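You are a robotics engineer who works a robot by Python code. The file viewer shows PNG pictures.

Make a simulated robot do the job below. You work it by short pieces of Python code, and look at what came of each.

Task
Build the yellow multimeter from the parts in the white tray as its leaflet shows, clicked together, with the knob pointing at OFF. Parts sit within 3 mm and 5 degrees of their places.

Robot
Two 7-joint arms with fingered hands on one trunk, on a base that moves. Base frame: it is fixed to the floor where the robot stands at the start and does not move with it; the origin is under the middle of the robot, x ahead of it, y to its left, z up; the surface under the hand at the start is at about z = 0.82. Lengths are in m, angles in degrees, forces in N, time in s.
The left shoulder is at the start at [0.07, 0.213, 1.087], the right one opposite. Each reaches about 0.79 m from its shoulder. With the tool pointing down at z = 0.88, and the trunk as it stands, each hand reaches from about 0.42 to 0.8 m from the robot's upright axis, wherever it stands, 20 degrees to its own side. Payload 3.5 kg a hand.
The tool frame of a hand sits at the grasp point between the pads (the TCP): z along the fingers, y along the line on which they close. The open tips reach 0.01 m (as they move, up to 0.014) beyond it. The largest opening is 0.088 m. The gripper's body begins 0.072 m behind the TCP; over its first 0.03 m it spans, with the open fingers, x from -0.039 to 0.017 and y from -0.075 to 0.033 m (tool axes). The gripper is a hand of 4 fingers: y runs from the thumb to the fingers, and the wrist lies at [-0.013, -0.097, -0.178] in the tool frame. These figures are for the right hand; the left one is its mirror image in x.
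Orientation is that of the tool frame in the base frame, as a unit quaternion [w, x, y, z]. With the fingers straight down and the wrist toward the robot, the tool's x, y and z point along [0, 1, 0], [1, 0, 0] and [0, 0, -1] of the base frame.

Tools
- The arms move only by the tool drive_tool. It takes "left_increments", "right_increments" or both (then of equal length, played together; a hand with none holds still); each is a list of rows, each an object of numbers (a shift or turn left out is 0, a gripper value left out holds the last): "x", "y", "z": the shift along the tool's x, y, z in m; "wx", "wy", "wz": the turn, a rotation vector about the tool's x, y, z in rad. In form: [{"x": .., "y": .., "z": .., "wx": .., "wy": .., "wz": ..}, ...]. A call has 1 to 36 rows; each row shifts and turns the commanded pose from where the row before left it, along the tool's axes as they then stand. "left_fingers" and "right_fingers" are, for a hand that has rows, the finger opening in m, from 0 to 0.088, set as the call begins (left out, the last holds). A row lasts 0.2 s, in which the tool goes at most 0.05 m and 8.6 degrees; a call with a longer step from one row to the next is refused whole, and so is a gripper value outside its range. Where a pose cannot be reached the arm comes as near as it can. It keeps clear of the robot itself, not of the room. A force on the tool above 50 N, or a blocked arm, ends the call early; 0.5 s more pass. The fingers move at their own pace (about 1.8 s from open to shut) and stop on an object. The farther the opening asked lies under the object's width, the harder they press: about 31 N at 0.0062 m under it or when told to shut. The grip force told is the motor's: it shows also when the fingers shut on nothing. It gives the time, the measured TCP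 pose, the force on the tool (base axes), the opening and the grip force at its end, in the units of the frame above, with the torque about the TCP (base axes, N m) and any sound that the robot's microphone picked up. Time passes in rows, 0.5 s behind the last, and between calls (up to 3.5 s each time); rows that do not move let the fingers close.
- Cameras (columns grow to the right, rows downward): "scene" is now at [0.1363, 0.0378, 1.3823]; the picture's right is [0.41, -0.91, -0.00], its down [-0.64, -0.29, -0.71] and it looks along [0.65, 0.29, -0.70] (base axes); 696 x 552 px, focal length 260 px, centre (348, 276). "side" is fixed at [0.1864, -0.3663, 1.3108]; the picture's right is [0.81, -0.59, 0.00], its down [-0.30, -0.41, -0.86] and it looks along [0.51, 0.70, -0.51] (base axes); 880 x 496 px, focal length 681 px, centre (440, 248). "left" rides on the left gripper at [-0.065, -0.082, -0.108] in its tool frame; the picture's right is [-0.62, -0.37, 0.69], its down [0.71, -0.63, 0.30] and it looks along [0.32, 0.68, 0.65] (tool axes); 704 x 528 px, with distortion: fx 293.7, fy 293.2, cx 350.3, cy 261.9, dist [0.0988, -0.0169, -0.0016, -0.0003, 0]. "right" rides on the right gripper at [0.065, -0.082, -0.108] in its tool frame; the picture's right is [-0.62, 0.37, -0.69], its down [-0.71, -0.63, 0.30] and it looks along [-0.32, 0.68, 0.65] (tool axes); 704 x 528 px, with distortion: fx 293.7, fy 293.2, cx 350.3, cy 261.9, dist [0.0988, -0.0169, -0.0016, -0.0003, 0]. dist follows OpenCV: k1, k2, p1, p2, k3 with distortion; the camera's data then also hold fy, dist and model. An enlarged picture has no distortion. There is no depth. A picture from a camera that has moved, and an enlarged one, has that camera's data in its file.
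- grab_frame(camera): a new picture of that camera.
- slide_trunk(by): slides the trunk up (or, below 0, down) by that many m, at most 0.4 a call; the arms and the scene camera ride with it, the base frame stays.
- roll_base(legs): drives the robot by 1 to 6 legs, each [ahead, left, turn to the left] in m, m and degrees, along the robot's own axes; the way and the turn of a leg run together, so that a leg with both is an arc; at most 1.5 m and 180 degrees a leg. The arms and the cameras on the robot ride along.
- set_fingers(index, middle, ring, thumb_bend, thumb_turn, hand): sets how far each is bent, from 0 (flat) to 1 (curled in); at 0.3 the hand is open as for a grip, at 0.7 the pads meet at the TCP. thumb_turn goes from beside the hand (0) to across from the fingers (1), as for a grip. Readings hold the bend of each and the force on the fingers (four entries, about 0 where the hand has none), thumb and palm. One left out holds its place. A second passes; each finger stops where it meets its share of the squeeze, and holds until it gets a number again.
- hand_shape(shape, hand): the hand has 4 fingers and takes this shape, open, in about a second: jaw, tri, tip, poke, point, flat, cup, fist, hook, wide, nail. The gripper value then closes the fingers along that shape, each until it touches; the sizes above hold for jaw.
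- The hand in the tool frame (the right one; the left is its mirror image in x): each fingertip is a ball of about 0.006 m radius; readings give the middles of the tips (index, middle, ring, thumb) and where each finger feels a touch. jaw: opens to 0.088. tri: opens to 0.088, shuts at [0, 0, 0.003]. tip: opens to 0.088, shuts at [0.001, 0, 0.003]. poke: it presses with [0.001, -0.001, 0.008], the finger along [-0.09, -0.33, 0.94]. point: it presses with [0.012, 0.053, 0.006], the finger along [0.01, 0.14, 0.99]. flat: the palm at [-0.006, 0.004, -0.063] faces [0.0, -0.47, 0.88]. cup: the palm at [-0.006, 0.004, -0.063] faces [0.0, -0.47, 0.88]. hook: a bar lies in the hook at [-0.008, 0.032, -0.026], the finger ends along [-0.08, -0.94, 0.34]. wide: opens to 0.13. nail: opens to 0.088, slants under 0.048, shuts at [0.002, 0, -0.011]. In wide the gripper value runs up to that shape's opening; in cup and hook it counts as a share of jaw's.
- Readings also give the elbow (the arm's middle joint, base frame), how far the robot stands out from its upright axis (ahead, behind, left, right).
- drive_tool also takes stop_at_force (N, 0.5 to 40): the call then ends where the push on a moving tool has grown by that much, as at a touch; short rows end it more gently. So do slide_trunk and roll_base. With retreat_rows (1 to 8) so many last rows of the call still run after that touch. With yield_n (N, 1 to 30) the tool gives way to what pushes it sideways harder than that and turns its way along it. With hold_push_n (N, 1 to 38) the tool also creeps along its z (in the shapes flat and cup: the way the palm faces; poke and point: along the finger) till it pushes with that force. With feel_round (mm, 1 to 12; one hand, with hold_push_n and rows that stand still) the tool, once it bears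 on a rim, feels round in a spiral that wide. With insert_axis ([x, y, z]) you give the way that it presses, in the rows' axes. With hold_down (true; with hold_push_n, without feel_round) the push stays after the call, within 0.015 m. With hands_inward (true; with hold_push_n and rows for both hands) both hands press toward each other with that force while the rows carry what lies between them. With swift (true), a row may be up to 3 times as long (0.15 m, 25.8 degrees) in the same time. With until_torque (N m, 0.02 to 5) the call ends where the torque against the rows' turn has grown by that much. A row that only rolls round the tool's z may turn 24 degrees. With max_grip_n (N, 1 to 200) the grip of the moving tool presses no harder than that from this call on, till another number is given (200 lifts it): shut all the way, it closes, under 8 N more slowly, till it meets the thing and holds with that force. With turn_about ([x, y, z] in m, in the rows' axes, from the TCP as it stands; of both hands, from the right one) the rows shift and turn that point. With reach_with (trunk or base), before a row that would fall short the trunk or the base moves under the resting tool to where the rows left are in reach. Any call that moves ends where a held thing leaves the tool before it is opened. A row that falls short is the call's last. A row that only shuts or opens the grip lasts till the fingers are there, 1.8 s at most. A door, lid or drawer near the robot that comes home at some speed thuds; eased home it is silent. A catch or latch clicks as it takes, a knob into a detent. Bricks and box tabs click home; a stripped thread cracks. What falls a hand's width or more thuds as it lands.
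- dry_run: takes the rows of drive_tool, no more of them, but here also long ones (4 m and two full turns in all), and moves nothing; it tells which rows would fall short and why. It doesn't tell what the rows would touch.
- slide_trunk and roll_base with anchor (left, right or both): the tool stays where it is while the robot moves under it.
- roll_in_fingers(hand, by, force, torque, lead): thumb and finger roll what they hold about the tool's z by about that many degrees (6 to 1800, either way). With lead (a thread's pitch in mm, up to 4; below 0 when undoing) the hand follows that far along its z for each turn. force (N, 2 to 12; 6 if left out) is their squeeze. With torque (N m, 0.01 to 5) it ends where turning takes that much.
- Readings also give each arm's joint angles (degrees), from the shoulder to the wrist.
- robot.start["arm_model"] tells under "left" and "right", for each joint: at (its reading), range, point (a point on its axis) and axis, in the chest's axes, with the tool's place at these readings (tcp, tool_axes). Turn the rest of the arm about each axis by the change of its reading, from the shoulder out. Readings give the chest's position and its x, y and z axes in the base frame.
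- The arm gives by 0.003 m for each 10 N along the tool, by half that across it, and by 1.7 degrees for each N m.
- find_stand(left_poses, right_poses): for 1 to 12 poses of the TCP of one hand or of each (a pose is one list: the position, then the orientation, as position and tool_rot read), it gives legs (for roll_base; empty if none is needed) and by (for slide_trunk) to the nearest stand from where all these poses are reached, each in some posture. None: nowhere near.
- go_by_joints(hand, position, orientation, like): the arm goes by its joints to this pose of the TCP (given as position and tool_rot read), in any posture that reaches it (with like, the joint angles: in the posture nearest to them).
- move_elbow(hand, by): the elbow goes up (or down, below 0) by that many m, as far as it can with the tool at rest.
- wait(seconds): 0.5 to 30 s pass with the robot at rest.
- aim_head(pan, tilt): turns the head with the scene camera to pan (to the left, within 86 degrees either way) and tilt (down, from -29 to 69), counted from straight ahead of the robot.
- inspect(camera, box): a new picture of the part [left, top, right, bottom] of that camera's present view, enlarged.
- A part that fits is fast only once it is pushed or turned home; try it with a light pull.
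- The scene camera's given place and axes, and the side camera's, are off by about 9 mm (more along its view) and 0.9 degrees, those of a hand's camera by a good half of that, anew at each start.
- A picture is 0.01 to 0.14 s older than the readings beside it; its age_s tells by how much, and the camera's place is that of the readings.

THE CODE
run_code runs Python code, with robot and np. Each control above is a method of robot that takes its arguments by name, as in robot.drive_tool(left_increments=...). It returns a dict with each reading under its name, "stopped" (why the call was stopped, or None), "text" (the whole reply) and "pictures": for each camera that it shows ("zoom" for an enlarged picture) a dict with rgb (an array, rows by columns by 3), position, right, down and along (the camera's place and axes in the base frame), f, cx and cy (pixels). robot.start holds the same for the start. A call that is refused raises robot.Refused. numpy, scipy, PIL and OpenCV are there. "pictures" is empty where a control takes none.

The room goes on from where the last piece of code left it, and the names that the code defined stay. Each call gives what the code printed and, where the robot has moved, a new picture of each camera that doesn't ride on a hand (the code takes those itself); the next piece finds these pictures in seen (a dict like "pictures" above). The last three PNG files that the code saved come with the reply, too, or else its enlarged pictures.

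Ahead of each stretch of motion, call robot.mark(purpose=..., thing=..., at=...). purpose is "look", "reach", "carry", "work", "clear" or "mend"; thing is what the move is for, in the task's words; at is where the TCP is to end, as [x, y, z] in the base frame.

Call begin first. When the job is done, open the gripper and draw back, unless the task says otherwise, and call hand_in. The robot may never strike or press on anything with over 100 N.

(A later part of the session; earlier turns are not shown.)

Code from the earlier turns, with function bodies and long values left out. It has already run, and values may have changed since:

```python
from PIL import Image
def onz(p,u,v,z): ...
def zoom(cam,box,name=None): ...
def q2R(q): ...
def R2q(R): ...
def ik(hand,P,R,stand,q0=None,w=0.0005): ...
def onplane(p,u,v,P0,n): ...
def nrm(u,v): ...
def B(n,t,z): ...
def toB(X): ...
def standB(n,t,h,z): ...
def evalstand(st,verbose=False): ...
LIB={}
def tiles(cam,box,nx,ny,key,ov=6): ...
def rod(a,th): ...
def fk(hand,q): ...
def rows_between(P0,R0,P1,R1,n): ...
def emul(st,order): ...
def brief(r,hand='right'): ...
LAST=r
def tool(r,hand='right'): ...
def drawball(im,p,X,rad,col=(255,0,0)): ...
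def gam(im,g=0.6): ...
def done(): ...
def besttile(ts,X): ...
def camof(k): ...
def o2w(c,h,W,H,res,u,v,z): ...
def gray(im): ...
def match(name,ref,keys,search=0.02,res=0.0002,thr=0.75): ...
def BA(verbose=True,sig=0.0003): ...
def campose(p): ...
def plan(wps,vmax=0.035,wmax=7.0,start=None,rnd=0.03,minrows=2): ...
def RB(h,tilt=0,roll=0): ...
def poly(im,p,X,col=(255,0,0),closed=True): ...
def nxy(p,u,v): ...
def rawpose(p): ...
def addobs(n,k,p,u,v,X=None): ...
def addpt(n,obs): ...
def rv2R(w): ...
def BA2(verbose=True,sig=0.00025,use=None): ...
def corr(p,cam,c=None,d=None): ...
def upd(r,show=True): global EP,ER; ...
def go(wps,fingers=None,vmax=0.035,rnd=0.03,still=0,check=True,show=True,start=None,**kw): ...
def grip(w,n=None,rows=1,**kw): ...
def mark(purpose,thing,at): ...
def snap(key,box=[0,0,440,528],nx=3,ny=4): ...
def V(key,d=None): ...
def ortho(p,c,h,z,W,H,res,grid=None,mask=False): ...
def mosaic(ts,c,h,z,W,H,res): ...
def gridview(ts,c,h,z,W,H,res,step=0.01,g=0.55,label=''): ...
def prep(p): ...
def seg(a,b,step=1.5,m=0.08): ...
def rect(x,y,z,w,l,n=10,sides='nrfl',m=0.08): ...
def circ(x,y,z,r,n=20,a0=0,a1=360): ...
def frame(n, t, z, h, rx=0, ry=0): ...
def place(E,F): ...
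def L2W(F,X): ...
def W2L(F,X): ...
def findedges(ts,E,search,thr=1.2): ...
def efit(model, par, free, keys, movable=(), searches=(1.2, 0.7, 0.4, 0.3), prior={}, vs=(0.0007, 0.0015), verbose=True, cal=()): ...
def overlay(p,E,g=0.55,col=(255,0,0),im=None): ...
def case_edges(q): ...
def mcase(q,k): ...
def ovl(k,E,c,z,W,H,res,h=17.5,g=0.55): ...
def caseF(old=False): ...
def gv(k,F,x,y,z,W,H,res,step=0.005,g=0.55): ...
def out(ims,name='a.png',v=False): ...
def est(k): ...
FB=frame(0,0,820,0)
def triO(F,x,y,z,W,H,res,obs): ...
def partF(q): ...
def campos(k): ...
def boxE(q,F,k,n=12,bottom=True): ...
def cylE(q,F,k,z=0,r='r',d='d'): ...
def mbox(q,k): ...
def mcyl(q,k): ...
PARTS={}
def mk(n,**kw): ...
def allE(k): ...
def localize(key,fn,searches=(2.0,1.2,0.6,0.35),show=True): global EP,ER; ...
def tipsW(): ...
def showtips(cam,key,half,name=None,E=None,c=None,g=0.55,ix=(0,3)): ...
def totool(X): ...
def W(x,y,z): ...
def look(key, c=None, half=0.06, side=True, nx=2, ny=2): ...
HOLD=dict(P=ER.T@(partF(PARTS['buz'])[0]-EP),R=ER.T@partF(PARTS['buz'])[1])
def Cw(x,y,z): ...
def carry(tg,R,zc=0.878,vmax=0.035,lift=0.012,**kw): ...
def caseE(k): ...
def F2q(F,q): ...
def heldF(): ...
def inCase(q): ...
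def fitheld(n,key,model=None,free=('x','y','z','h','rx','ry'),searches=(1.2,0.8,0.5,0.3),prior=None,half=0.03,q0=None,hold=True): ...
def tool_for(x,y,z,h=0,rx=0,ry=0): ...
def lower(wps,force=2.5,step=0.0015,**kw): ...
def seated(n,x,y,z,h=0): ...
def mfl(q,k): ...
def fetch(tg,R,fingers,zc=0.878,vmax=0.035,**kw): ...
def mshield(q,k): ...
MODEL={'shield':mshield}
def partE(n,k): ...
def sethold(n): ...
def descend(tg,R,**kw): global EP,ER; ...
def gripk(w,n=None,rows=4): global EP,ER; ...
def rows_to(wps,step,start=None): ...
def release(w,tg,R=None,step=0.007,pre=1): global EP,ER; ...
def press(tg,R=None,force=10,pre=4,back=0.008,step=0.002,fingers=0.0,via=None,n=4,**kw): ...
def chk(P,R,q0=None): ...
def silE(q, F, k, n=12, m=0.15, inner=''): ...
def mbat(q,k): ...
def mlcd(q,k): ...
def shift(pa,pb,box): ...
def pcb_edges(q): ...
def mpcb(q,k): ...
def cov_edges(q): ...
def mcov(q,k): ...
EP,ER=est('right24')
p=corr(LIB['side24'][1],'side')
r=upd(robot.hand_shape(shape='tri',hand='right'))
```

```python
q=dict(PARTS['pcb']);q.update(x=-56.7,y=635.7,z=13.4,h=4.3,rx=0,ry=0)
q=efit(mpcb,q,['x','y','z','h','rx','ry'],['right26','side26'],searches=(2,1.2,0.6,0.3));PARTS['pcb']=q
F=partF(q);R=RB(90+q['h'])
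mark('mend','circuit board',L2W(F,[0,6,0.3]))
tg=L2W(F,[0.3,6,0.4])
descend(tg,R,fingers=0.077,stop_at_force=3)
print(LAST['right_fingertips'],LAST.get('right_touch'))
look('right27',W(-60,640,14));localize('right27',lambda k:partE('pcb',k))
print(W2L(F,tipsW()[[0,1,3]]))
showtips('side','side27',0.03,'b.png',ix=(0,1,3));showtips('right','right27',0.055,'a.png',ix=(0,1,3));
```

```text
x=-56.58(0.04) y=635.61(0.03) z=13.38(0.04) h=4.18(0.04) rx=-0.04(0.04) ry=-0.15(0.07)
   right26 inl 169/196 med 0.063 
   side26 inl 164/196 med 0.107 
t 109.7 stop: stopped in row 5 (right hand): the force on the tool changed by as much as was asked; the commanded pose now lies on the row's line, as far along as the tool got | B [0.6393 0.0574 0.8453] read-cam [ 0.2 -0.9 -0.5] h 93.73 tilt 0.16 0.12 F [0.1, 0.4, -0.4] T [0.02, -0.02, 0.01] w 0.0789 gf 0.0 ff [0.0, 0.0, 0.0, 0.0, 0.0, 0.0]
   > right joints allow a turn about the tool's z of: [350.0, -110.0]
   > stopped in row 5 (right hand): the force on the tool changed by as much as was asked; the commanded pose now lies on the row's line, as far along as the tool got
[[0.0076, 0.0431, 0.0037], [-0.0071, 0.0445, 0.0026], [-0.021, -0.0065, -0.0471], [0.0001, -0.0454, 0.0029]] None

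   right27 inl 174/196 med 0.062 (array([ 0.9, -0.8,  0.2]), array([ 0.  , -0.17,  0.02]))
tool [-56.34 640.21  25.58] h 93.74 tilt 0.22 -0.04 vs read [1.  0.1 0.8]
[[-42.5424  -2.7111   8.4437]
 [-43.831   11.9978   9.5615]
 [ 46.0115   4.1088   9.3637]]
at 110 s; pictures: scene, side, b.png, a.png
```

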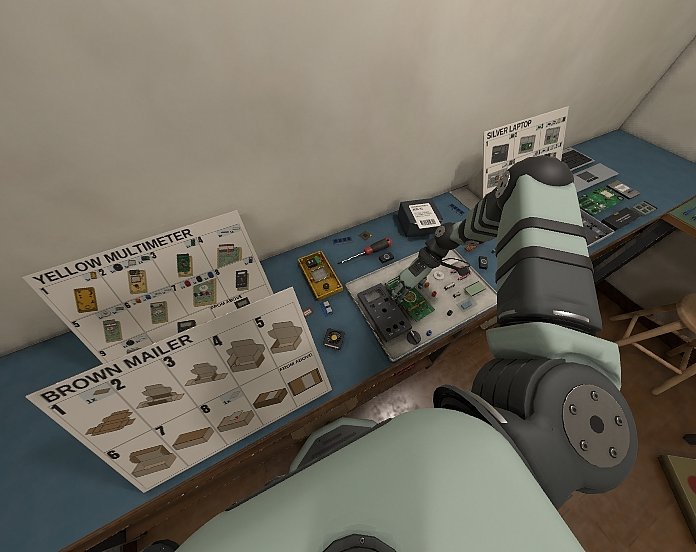

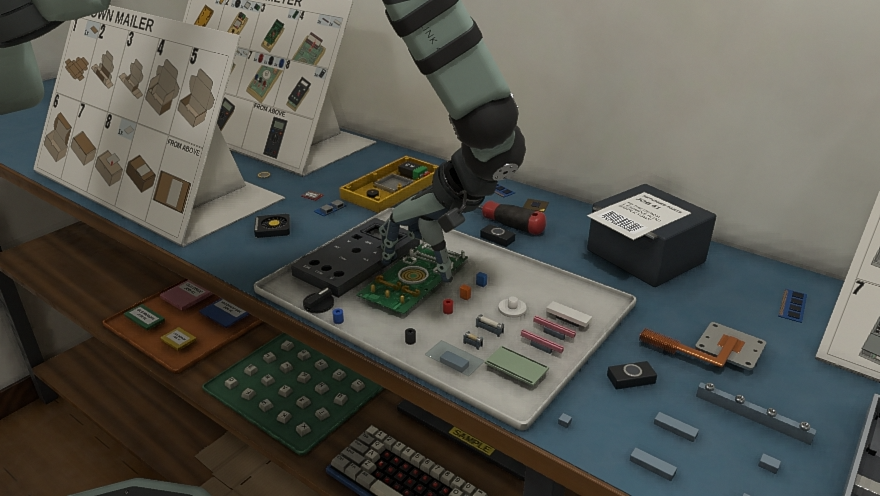

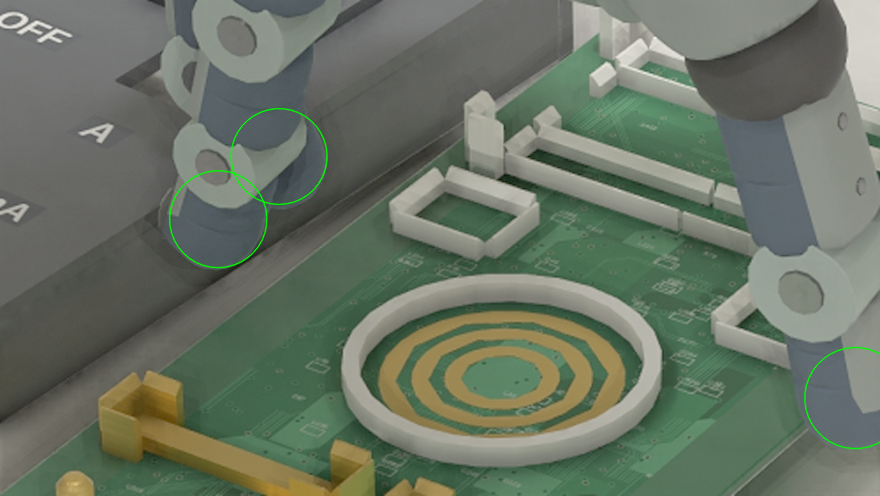

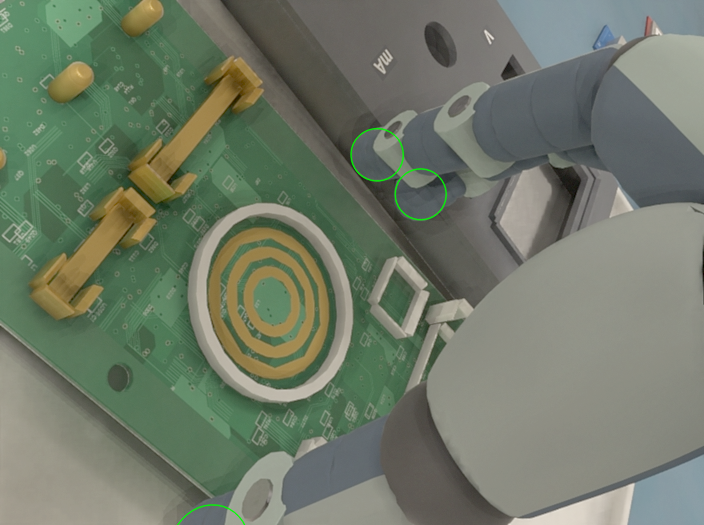

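```python
PARTS['cov']=efit(mcov,PARTS['cov'],['x','y','h'],['right27','side27'],searches=(2,1,0.4))
print(W2L(partF(PARTS['cov']),tipsW()[[0,1]]))
tg=L2W(F,[1.4,5,0.5])
r=go([(L2W(F,[1.4,5,10.5]),R),(tg,R)],vmax=0.003,rnd=0.001,check=False,stop_at_force=3)
print(LAST['right_fingertips'],LAST.get('right_touch'))
look('right28',W(-60,640,14));localize('right28',lambda k:partE('pcb',k))
print(W2L(F,tipsW()[[0,1,3]]))
showtips('side','side28',0.035,'b.png',ix=(0,3));
```

```text
x=-150.21(0.04) y=630.71(0.02) h=-0.41(0.04)
   right27 inl 149/200 med 0.049 
   side27 inl 77/200 med 0.062 
[[51.3808 -0.5278  1.4956]
 [48.9163 14.0312  2.6007]]
t 111.2 stop: stopped in row 5 (right hand): the force on the tool changed by as much as was asked; the commanded pose now lies on the row's line, as far along as the tool got | B [0.6417 0.0558 0.8404] read-cam [-1.2 -1.1  1.1] h 94.19 tilt 0.01 0.13 F [0.9, -1.3, 0.3] T [0.03, -0.02, 0.02] w 0.079 gf 0.1 ff [0.0, 0.7, 0.0, 0.0, 0.0, 0.0]
   > right joints allow a turn about the tool's z of: [350.0, -110.0]
   > stopped in row 5 (right hand): the force on the tool changed by as much as was asked; the commanded pose now lies on the row's line, as far along as the tool got
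[[0.0064, 0.044, 0.0036], [-0.0071, 0.0445, 0.0026], [-0.021, -0.0065, -0.0471], [0.0001, -0.0454, 0.0029]] [None, [-0.007, 0.054, -0.0001], None, None]

   right28 inl 169/196 med 0.072 (array([ 0.2, -0.7,  0.2]), array([-0.06, -0.17,  0.13]))
tool [-55.03 641.84  20.62] h 94.32 tilt 0.13 0.00 vs read [ 1.5  0.4 -0.9]
[[-41.965   -0.4153   3.6537]
 [-42.4976  13.0829   4.6619]
 [ 47.4196   6.1029   4.3211]]
at 111 s; pictures: scene, side, b.png
```

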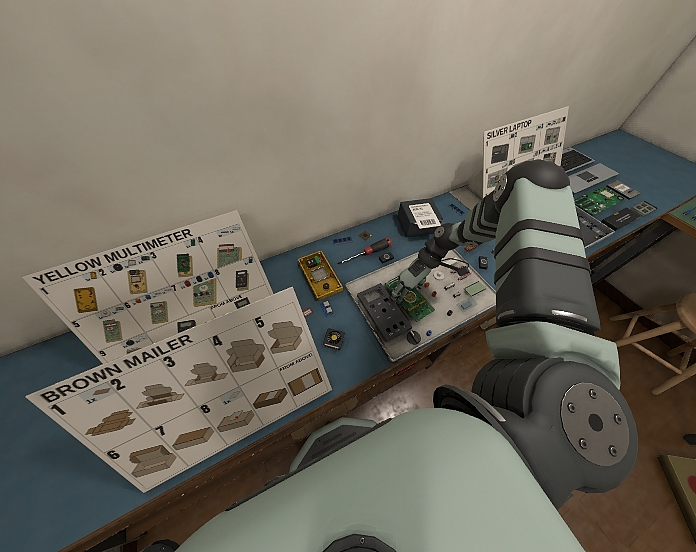

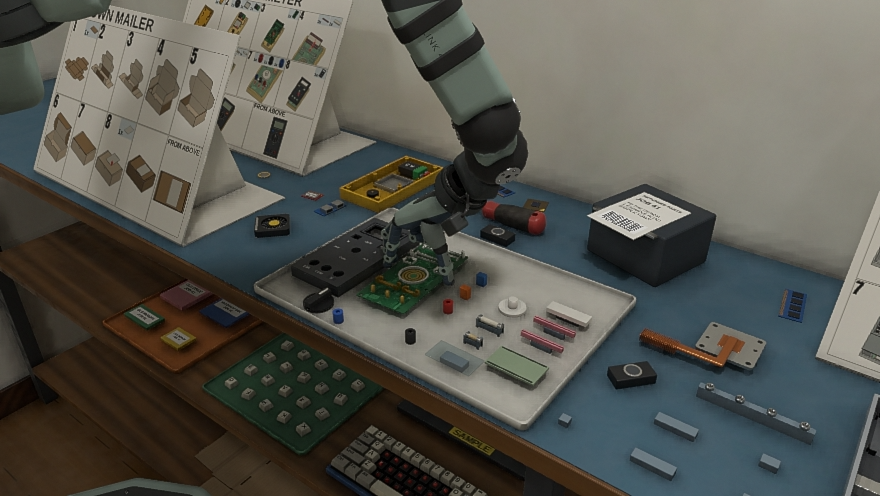

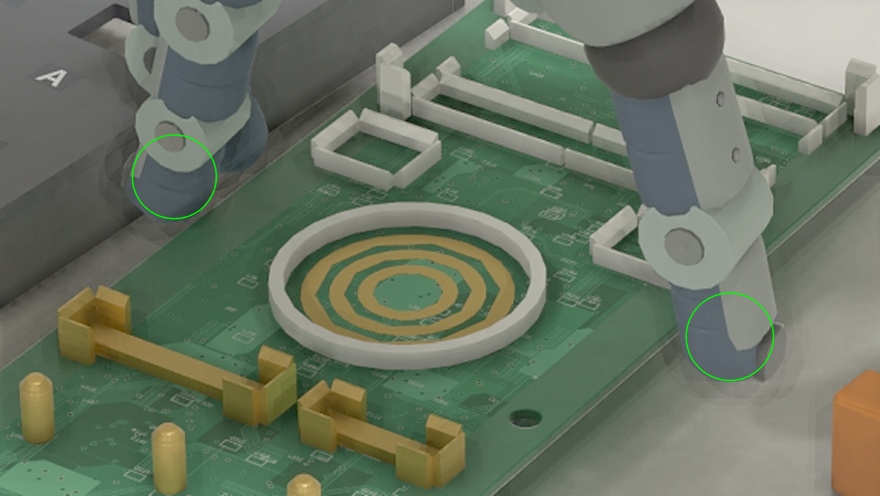

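```python
r=go([(L2W(F,[-1.8,6,7.4]),R),(L2W(F,[0.8,6,5.5]),R),(L2W(F,[0.8,6,0.5]),R)],vmax=0.002,rnd=0.0005,check=False,stop_at_force=3.5)
print(LAST['right_fingertips'],LAST.get('right_touch'))
look('right29',W(-60,640,14));localize('right29',lambda k:partE('pcb',k))
print(W2L(F,tipsW()[[0,1,3]]))
PARTS['cov']=efit(mcov,PARTS['cov'],['x','y','h'],['right29','side29'],searches=(4,2,1,0.4))
showtips('side','side29',0.035,'b.png',ix=(0,3));
```

```text
t 113.5 stop: stopped in row 9 (right hand): the force on the tool changed by as much as was asked; the commanded pose now lies on the row's line, as far along as the tool got | B [0.6419 0.0563 0.836 ] read-cam [-2.6  0.1  0.3] h 94.17 tilt 0.05 0.10 F [0.2, -0.4, 1.1] T [0.06, 0.0, 0.02] w 0.0786 gf 0.1 ff [0.0, 0.6, 0.0, 0.0, 0.1, 0.0]
   > right joints allow a turn about the tool's z of: [350.0, -110.0]
   > stopped in row 9 (right hand): the force on the tool changed by as much as was asked; the commanded pose now lies on the row's line, as far along as the tool got
[[0.0064, 0.044, 0.0036], [-0.008, 0.0441, 0.0035], [-0.021, -0.0065, -0.0471], [0.0001, -0.0454, 0.0029]] [None, [-0.0077, 0.0546, -0.0041], None, None]

   right29 inl 171/196 med 0.067 (array([-0.1, -0.1,  0.8]), array([-0.03, -0.16,  0.13]))
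tool [-56.28 641.85  16.81] h 94.30 tilt 0.14 -0.04 vs read [ 2.5 -0.1  0.5]
[[-43.2201  -0.2911  -0.1612]
 [-43.3503  14.1085  -0.0423]
 [ 46.1667   6.1954   0.523 ]]
x=-154.35(0.04) y=630.72(0.02) h=0.40(0.04)
   right29 inl 149/200 med 0.059 
   side29 inl 72/200 med 0.049
at 113 s; pictures: scene, side, b.png
```

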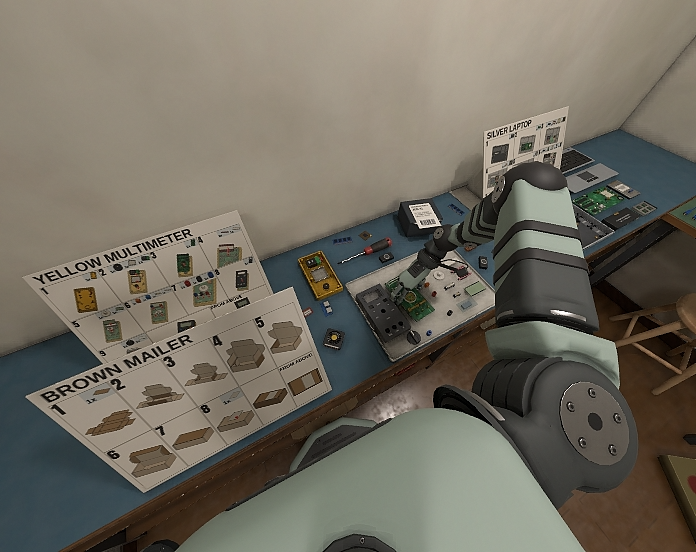

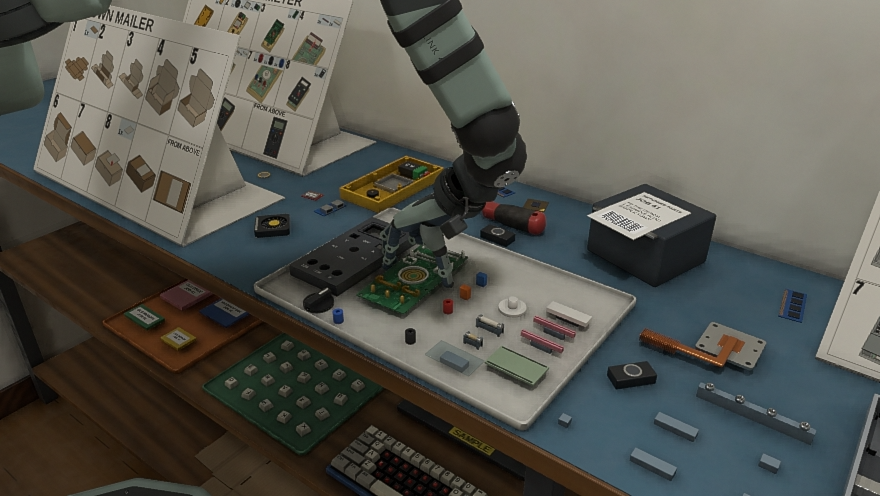

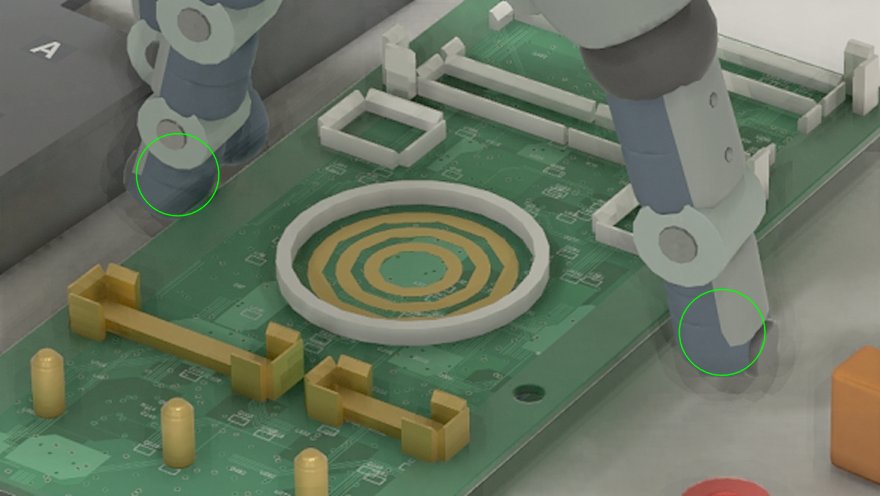

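```python
r=go([(L2W(F,[2.6,6,2.8]),R),(L2W(F,[2.4,6,0.2]),R)],vmax=0.0015,rnd=0.0005,check=False,stop_at_force=4.5)
print(LAST['right_fingertips'],LAST.get('right_touch'))
if not r['stopped']:
    grip(0.0,8,rows=7)
look('right30',W(-60,640,14));localize('right30',lambda k:partE('cov',k))
sethold('pcb')
q=fitheld('pcb','right30',mpcb,half=0.045,searches=(3,2,1.2,0.6,0.3),prior=dict(x=3,y=3,z=3,h=5,rx=5,ry=5))
print(W2L(partF(q),tipsW()[[0,1,3]]))
showtips('side','side30',0.03,'b.png',ix=(0,3));
```

```text
t 115.3 stop: stopped in row 6 (right hand): the force on the tool changed by as much as was asked; the commanded pose now lies on the row's line, as far along as the tool got | B [0.6418 0.0554 0.8344] read-cam [-1.7  0.   0.5] h 94.25 tilt -0.20 0.19 F [1.2, -1.0, 0.1] T [0.06, 0.03, -0.02] w 0.0794 gf 0.0 ff [0.0, 0.7, 0.1, 0.1, 0.1, 0.0]
   > right joints allow a turn about the tool's z of: [350.0, -110.0]
   > stopped in row 6 (right hand): the force on the tool changed by as much as was asked; the commanded pose now lies on the row's line, as far along as the tool got
[[0.0064, 0.044, 0.0036], [-0.0075, 0.0435, 0.0044], [-0.021, -0.0065, -0.0471], [0.0001, -0.0454, 0.0029]] [None, [-0.0078, 0.0562, -0.0052], None, None]

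   right30 inl 147/200 med 0.042 (array([ 0. , -0.7,  0.6]), array([ 0.08, -0.13,  0.02]))
tool [-54.82 641.81  15.14] h 94.27 tilt -0.23 0.04 vs read [ 1.9 -0.6  0.2]
hold [6.05 2.21 1.78]
pred [ 206.88 -196.3    13.38] [ 5.3  -0.04 -0.15]
x=-56.08(0.04) y=635.49(0.03) z=13.35(0.04) h=4.06(0.05) rx=-0.05(0.04) ry=0.13(0.07)
   right30 inl 160/196 med 0.064 
   side30 inl 119/196 med 0.167 
fit  [ 207.39 -196.42   13.35] [ 5.17 -0.05  0.13]
[[-42.284   -0.3451  -1.7238]
 [-41.8373  13.5567  -2.5239]
 [ 47.0929   6.2884  -1.1765]]
at 115 s; pictures: scene, side, a.png, b.png
```

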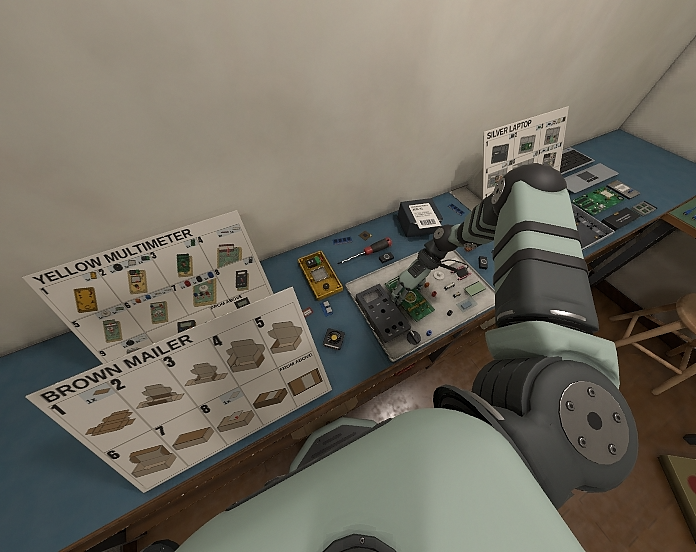

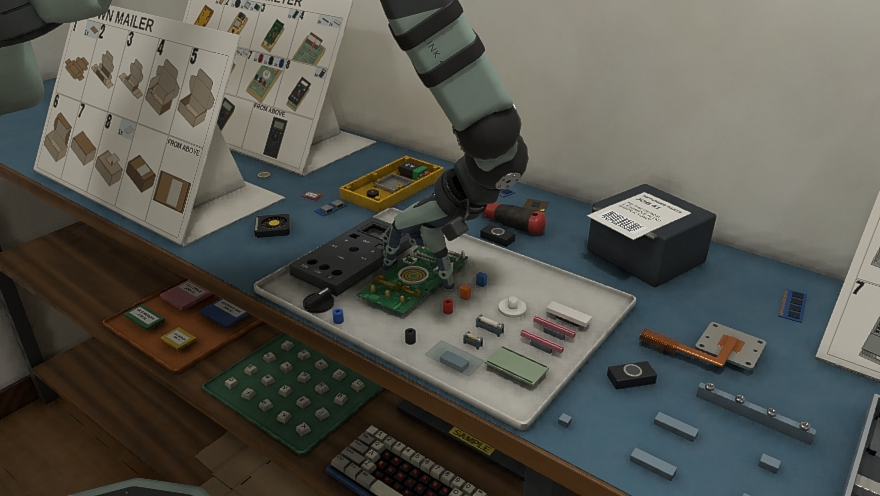

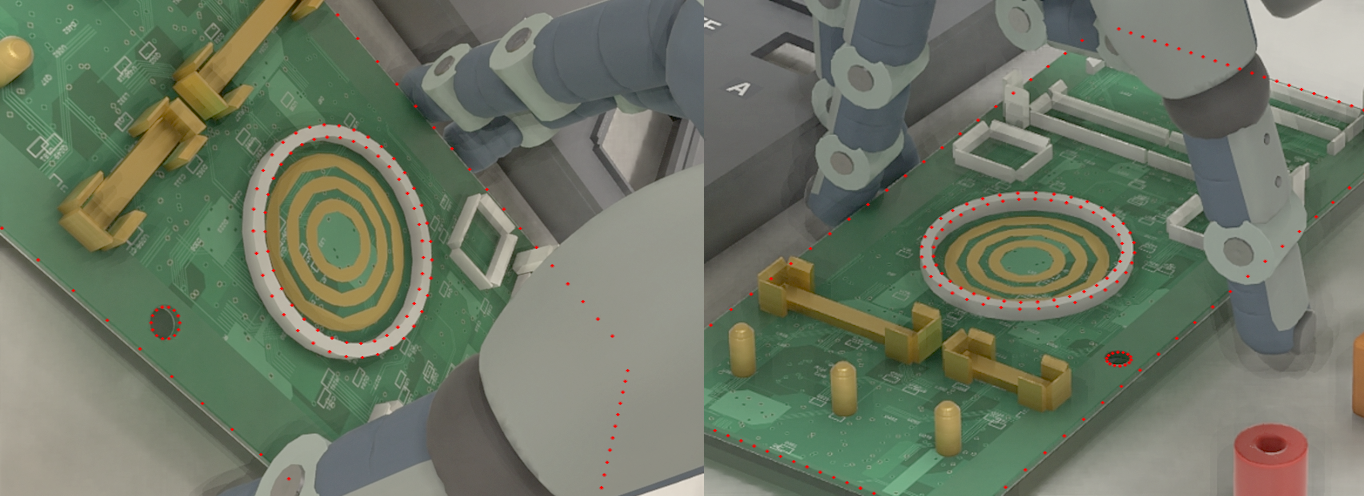

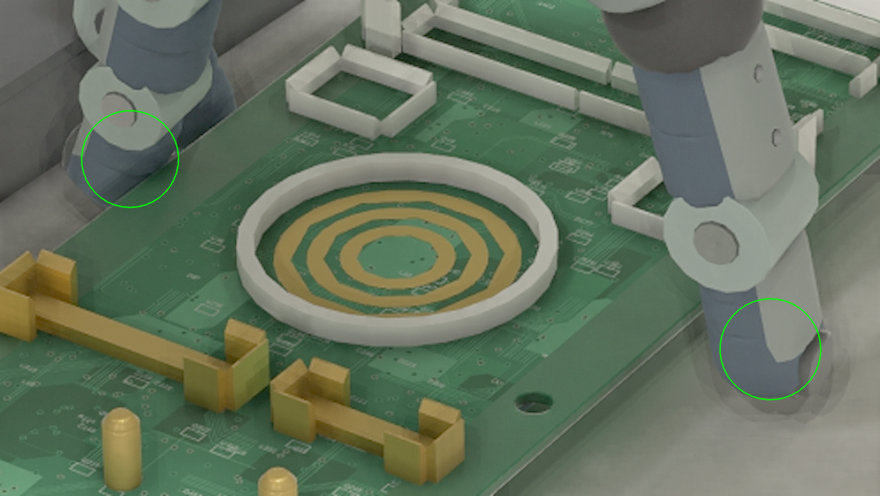

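```python
PARTS['pcb']=q
grip(0.0,7,rows=8)
look('right31',W(-60,640,14));localize('right31',lambda k:partE('cov',k))
sethold('pcb')
q=fitheld('pcb','right31',mpcb,half=0.045,searches=(3,2,1.2,0.6,0.3),prior=dict(x=3,y=3,z=3,h=5,rx=5,ry=5))
print(W2L(partF(q),tipsW()[[0,1,3]]))
showtips('side','side31',0.033,'b.png',ix=(0,3));
```

```text
t 117.5 stop: None | B [0.6418 0.0555 0.8342] read-cam [-1.7  0.1  0.6] h 94.25 tilt -0.13 0.23 F [0.0, 0.9, -0.1] T [-0.02, 0.01, 0.03] w 0.0704 gf 7.8 ff [1.1, 3.8, 0.0, 0.0, 5.0, 0.0]
   > right joints allow a turn about the tool's z of: [350.0, -110.0]
tips [[0.0069, 0.0431, 0.0047], [-0.0081, 0.0396, 0.0041], [-0.0206, -0.0039, -0.0551], [-0.0002, -0.0392, 0.0034]] {'right_touch': [[0.0074, 0.0368, -0.002], [-0.0072, 0.0365, -0.0004], None, [0.0003, -0.0351, 0.0005]]}

   right31 inl 146/200 med 0.042 (array([ 0. , -0.8,  0.6]), array([ 0.08, -0.13,  0.02]))
tool [-54.84 641.81  15.  ] h 94.27 tilt -0.16 0.08 vs read [ 1.9 -0.7  0.2]
hold [6.21 1.7  1.66]
pred [ 207.39 -196.42   13.35] [ 5.17 -0.05  0.13]
x=-56.57(0.04) y=635.31(0.03) z=12.91(0.05) h=3.36(0.05) rx=0.30(0.05) ry=1.73(0.09)
   right31 inl 107/196 med 0.095 
   side31 inl 103/196 med 0.163 
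fit  [ 206.9  -196.6    12.91] [4.47 0.3  1.73]
[[-40.7992  -1.2237  -3.7047]
 [-37.5544  13.834   -3.1153]
 [ 41.3118   7.1995  -0.2072]]
at 118 s; pictures: scene, side, a.png, b.png
```

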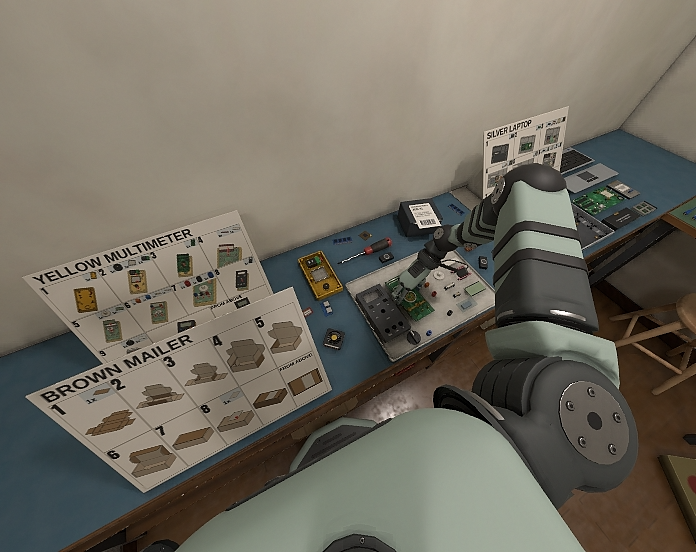

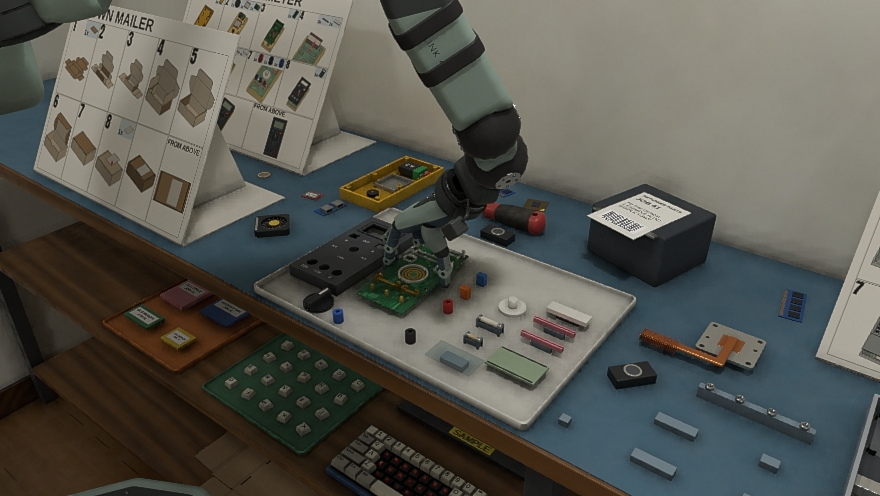

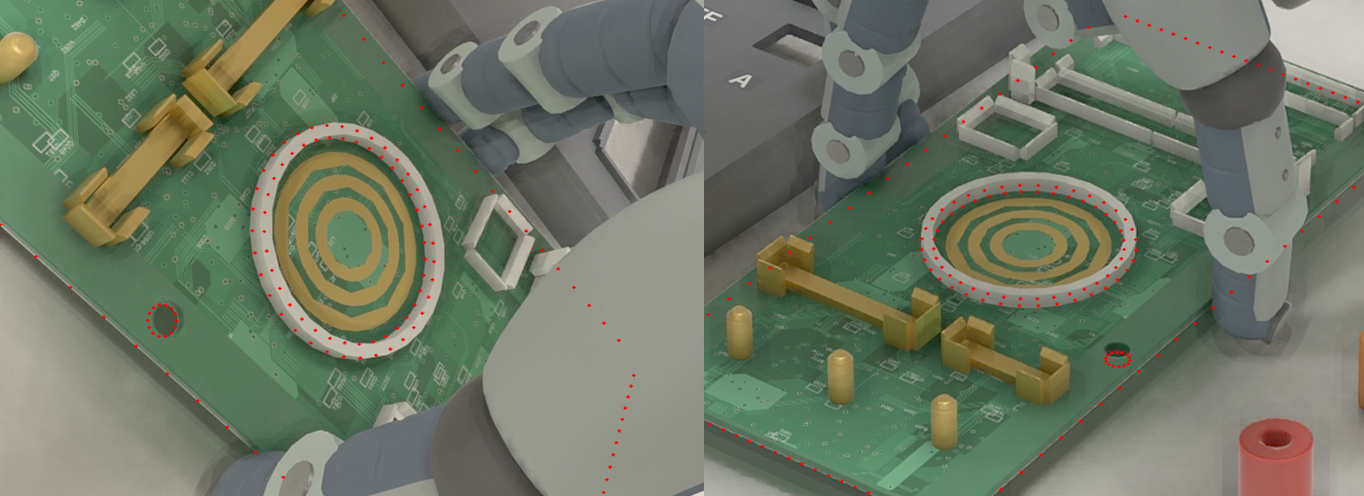

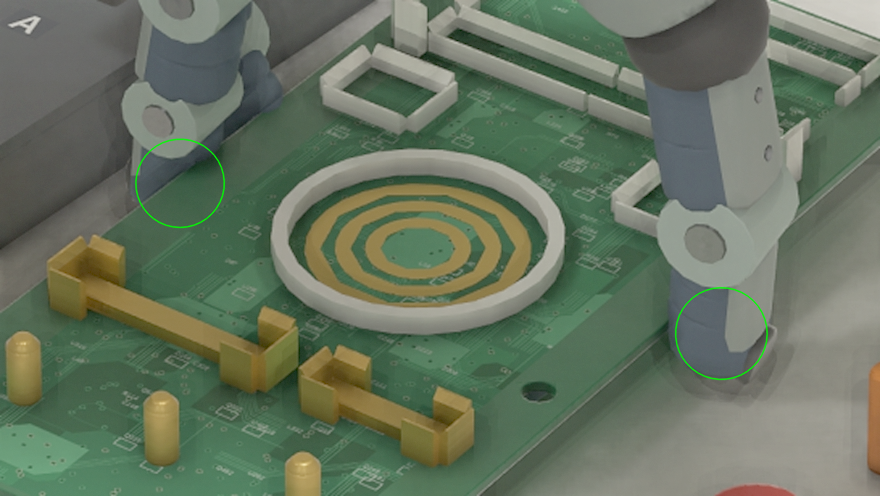

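```python
def fitheld(n,key,model=None,free=('x','y','z','h','rx','ry'),searches=(1.2,0.8,0.5,0.3),prior=None,half=0.03,q0=None,hold=True,multi=0,name='a.png'):
    q=F2q(heldF(),PARTS[n]) if q0 is None else q0;m=model or MODEL.get(n) or (mcyl if 'r' in q else mbox);sk=key.replace('right','side')
    if 'r' in q: free=[f for f in free if f!='h']
    print('pred',*inCase(q))
    prior=prior or {f:(1.5 if f in 'xyz' else 3) for f in free}
    def score(q):
        s=0
        for k in (key,sk):
            E=m(q,k);o=findedges(V(k),E,0.3);p=V(k)[0];ok=~np.isnan(o[:,0]);Xc=(E[ok,:3]-p['position'])@np.stack([p['right'],p['down'],p['along']],1)
            e=((Xc[:,:2]-o[ok,:2]*Xc[:,2:])*o[ok,2:]).sum(1)*1000;s+=np.exp(-(e/0.15)**2).sum()
        return s
    if multi:
        rng=np.random.default_rng(0);C=[]
        for i in range(multi):
            qq=dict(q)
            if i:
                for f in free: qq[f]+=rng.normal()*prior[f]*0.6
            qq=efit(m,qq,free,[key,sk],searches=(2,1.2,0.6),prior={f:3*s for f,s in prior.items()},verbose=False);C.append((score(qq),qq))
        C.sort(key=lambda a:-a[0]);print([round(c[0]) for c in C]);q=C[0][1];searches=(0.6,0.4,0.3)
    q=efit(m,q,free,[key,sk],searches=searches,prior=prior)
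    print('fit ',*inCase(q))
    F=partF(q)
    if hold: HOLD.update(P=ER.T@(F[0]-EP),R=ER.T@F[1])
    a=showtips('right',key,half,None,c=F[0]);b=showtips('side',sk,half,None,c=F[0])
    ia=overlay(a,m(q,key));ib=overlay(b,m(q,sk));out([ia[16:512],ib[:,110:770]],name)
    return q
q0=dict(PARTS['pcb']);q0.update(z=15.3,ry=1.5)
q=fitheld('pcb','right31',mpcb,half=0.045,q0=q0,prior=dict(x=1.5,y=1,z=1.5,h=1.5,rx=1.5,ry=2),multi=8)
print(W2L(partF(q),tipsW()[[0,1,3]]))
mark('carry','circuit board',tool_for(0,0,22.8)[0])
go([(EP+[0,0,0.011],ER)],vmax=0.003,check=False,still=2)
print(LAST['right_fingertips'],LAST.get('right_touch'))
look('right32',W(-60,640,25));localize('right32',lambda k:partE('cov',k))
q=fitheld('pcb','right32',mpcb,half=0.045,prior=dict(x=1.5,y=1,z=1.5,h=1.5,rx=2,ry=2),multi=8,name='b.png')
print(W2L(partF(q),tipsW()[[0,1,3]]))
```

```text
pred [ 207.39 -196.42   15.3 ] [ 5.17 -0.05  1.5 ]
[200, 200, 200, 200, 200, 198, 112, 111]
x=-56.43(0.04) y=635.52(0.03) z=15.24(0.04) h=3.11(0.04) rx=0.93(0.04) ry=2.33(0.07)
   right31 inl 160/196 med 0.049 
   side31 inl 115/196 med 0.177 
fit  [ 207.04 -196.39   15.24] [4.2  0.93 2.33]
[[-40.8073  -1.6776  -6.4501]
 [-37.6318  13.3995  -5.9961]
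 [ 41.2266   7.1368  -2.1918]]
t 119.2 stop: None | B [0.6426 0.0544 0.8458] read-cam [-2.2  1.3 -0.8] h 94.33 tilt -0.17 0.15 F [-0.6, -0.1, 0.3] T [-0.02, 0.0, -0.01] w 0.071 gf 7.3 ff [2.2, 3.3, 0.0, 0.1, 5.5, 0.0]
   > right joints allow a turn about the tool's z of: [350.0, -110.0]
[[0.0071, 0.042, 0.004], [-0.0081, 0.0378, 0.0039], [-0.0207, -0.0031, -0.0552], [-0.0002, -0.0392, 0.0034]] [[0.0067, 0.0377, -0.0014], [-0.0059, 0.0376, -0.0028], None, [0.0004, -0.0353, 0.0024]]

   right32 inl 151/200 med 0.040 (array([-0.9, -0.2, -0.5]), array([ 0.01, -0.07, -0.02]))
tool [-54.43 641.84  25.29] h 94.31 tilt -0.15 0.08 vs read [ 1.5 -1.5  0.3]
pred [ 207.45 -196.35   25.53] [4.23 0.93 2.32]
[109, 104, 101, 96, 95, 94, 93, 87]
x=-57.16(0.05) y=636.12(0.03) z=25.91(0.05) h=4.46(0.08) rx=-0.20(0.05) ry=3.90(0.09)
   right32 inl 99/196 med 0.150 
   side32 inl 84/196 med 0.206 
fit  [ 206.29 -195.81   25.91] [ 5.58 -0.2   3.9 ]
[[-38.4664  -1.4873  -7.1438]
 [-34.2439  13.7013  -6.735 ]
 [ 42.5387   5.5967  -1.2206]]
at 119 s; pictures: scene, side, a.png, b.png
```

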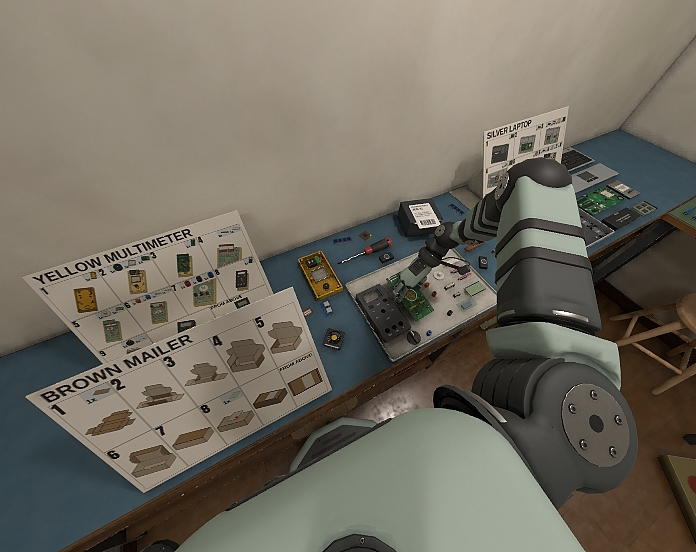

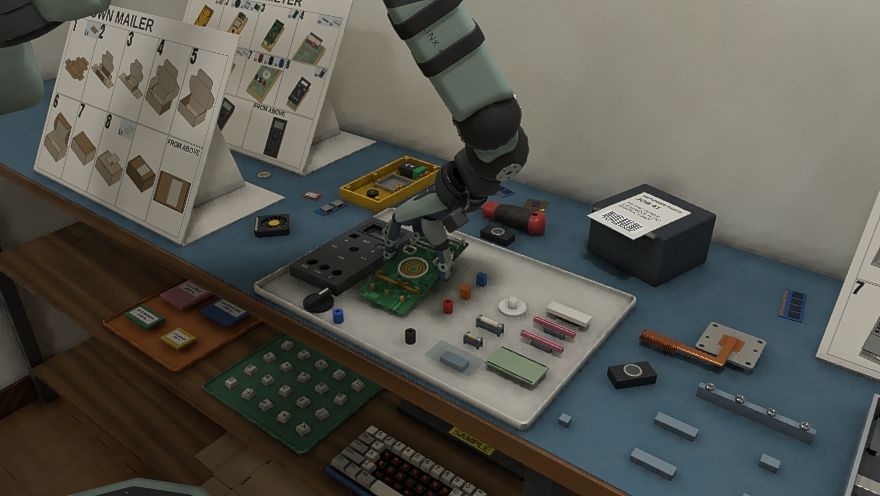

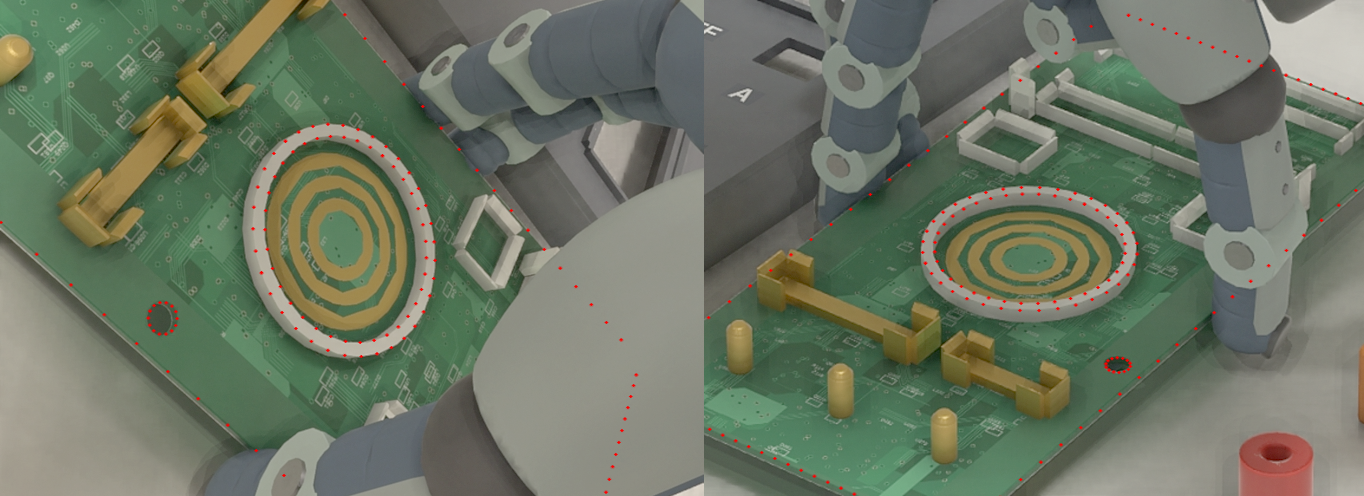

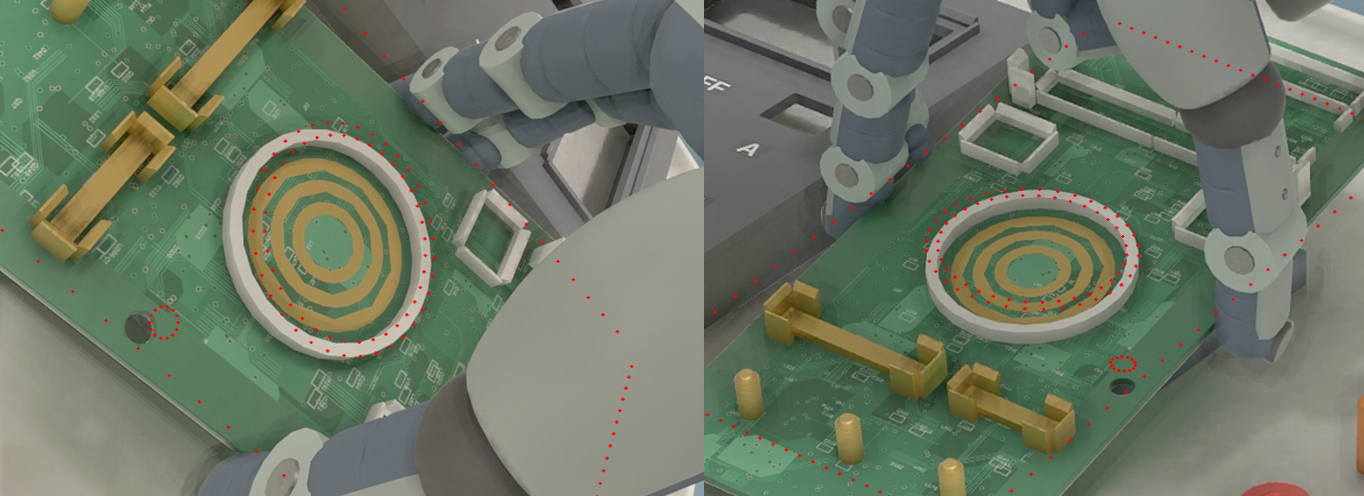

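```python
q0=dict(q);q0.update(x=-56.4,y=635.5,z=24.0,h=3.5,rx=9,ry=3)
q=fitheld('pcb','right32',mpcb,half=0.045,q0=q0,prior=dict(x=1.5,y=1.5,z=1.5,h=1.5,rx=2,ry=2),multi=10)
print(q);F=partF(q)
print(W2L(F,tipsW()[[0,1,3]]))
print('underside at block near edge',W2L(FB,L2W(F,[[-25,-60,-1.6],[22,-60,-1.6],[-36,-76,-1.6],[36,-76,-1.6]])))
p=zoom('side',[340,235,487,325]);Image.fromarray(gam(p['rgb'],0.7)).save('b.png')
```

```text
pred [ 207.06 -196.41   24.  ] [4.38 9.   3.02]
[206, 205, 203, 203, 202, 202, 129, 116, 106, 93]
x=-56.00(0.04) y=635.47(0.03) z=24.65(0.04) h=3.52(0.04) rx=9.24(0.04) ry=3.56(0.07)
   right32 inl 165/196 med 0.048 
   side32 inl 109/196 med 0.187 
fit  [ 207.46 -196.43   24.65] [4.34 9.23 3.59]
{'id': 'pcb', 'x': -55.99768988066816, 'y': 635.471751684767, 'z': 24.64882788172741, 'h': 3.5179564474379905, 'w': 72.0600771330708, 'l': 152.25255083747984, 'rh': 2.174590094067144, 'gy': -2.9958821687642936, 'gz': 2.7596479985374374, 'go': 19.400959213074007, 'gi': 17.232164686720193, 'rx': 9.237488129606643, 'ry': 3.5612519020197935}
[[-39.6786  -2.1272  -5.4361]
 [-35.6247  12.9625  -7.5707]
 [ 41.2764   6.6531  -1.4011]]
underside at block near edge [[-77.6747 574.9371  14.9934]
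 [-30.8681 578.05    12.0866]
 [-87.7402 558.4409  13.1069]
 [-16.0365 563.2096   8.654 ]]
at 119 s; pictures: a.png, b.png
```

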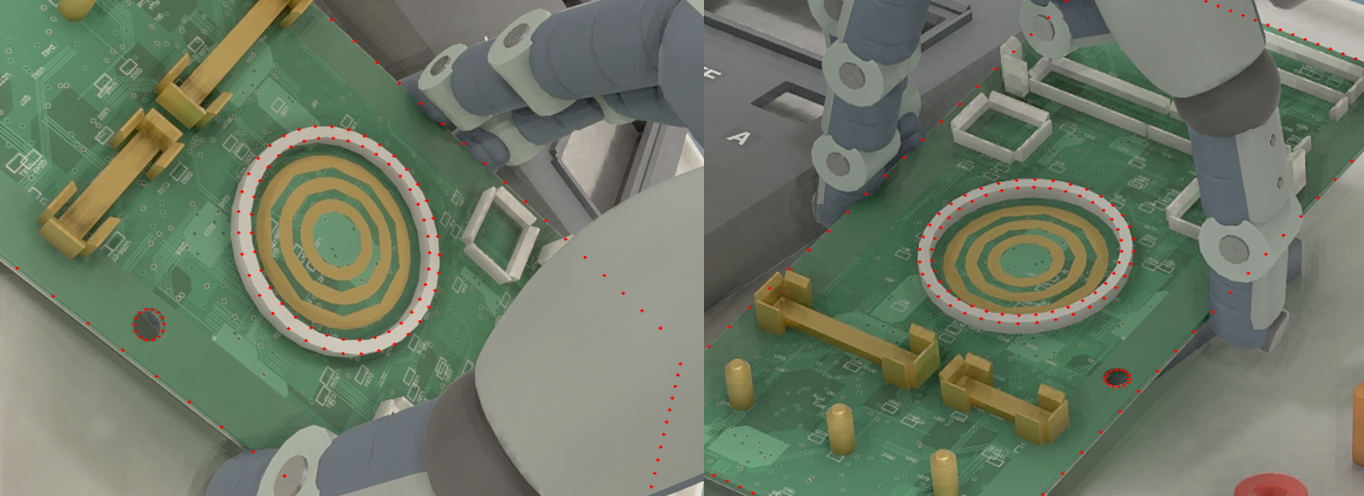

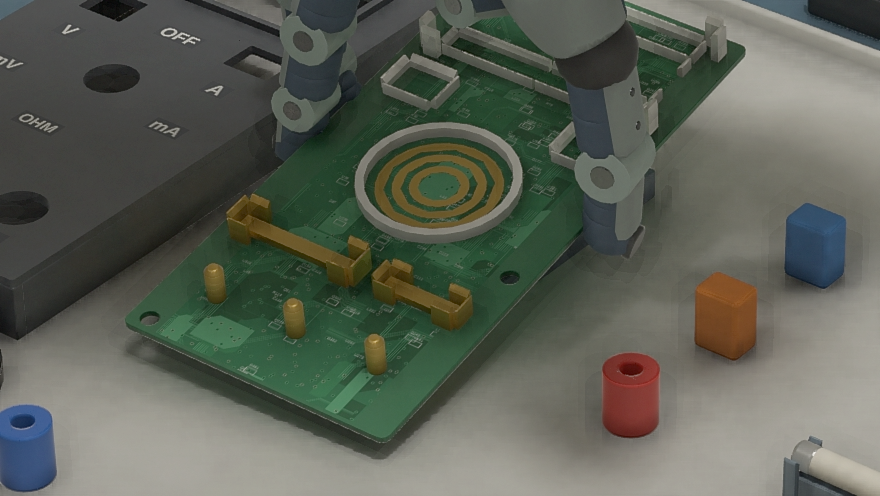

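```python
go([(EP+[0,0,0.009],ER)],vmax=0.003,check=False,still=3)
print(LAST['right_fingertips'],LAST.get('right_touch'))
look('right33',W(-60,630,30));localize('right33',lambda k:partE('cov',k))
q=fitheld('pcb','right33',mpcb,half=0.045,prior=dict(x=1.5,y=1.5,z=1.5,h=1.5,rx=6,ry=2),multi=12)
F=partF(q);print(W2L(F,tipsW()[[0,1,3]]))
print('underside',W2L(FB,L2W(F,[[-25,-60,-1.6],[22,-60,-1.6],[-36,-76,-1.6],[36,-76,-1.6]])))
```

```text
t 121.1 stop: None | B [0.6419 0.0551 0.8544] read-cam [-1.3  0.8  0.4] h 94.21 tilt -0.13 0.19 F [0.1, 0.3, -0.9] T [-0.01, 0.02, 0.03] w 0.0681 gf 6.8 ff [2.7, 2.7, 0.0, 0.1, 5.5, 0.0]
   > right joints allow a turn about the tool's z of: [350.0, -110.0]
[[0.0073, 0.0433, 0.0039], [-0.0083, 0.0379, 0.0031], [-0.0207, -0.0031, -0.0552], [-0.0002, -0.0392, 0.0034]] [[0.0073, 0.0379, -0.0011], [-0.0067, 0.0372, -0.0043], None, [0.0002, -0.034, 0.0012]]

   right33 inl 147/200 med 0.055 (array([-0.2, -0.6,  0.4]), array([ 0.05, -0.1 ,  0.06]))
tool [-54.76 641.7   34.89] h 94.27 tilt -0.14 0.07 vs read [ 1.2 -1.2  0.1]
pred [ 207.13 -196.58   34.25] [4.01 9.23 3.61]
[107, 103, 102, 102, 100, 100, 98, 96, 96, 91, 90, 89]
x=-55.78(0.05) y=636.34(0.04) z=33.87(0.05) h=2.65(0.06) rx=14.53(0.07) ry=6.30(0.11)
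   right33 inl 98/196 med 0.138 
   side33 inl 71/196 med 0.249 
fit  [ 207.67 -195.56   33.87] [ 2.94 14.5   6.44]
[[-41.3089  -4.3956  -6.3996]
 [-36.2469  11.1101  -9.0661]
 [ 40.5567   6.3413   0.3456]]
underside [[-78.9261 577.1821  20.0279]
 [-32.2881 579.9882  14.9271]
 [-89.3479 561.0427  17.2166]
 [-17.9024 565.3413   9.4025]]
at 121 s; pictures: scene, side, a.png
```

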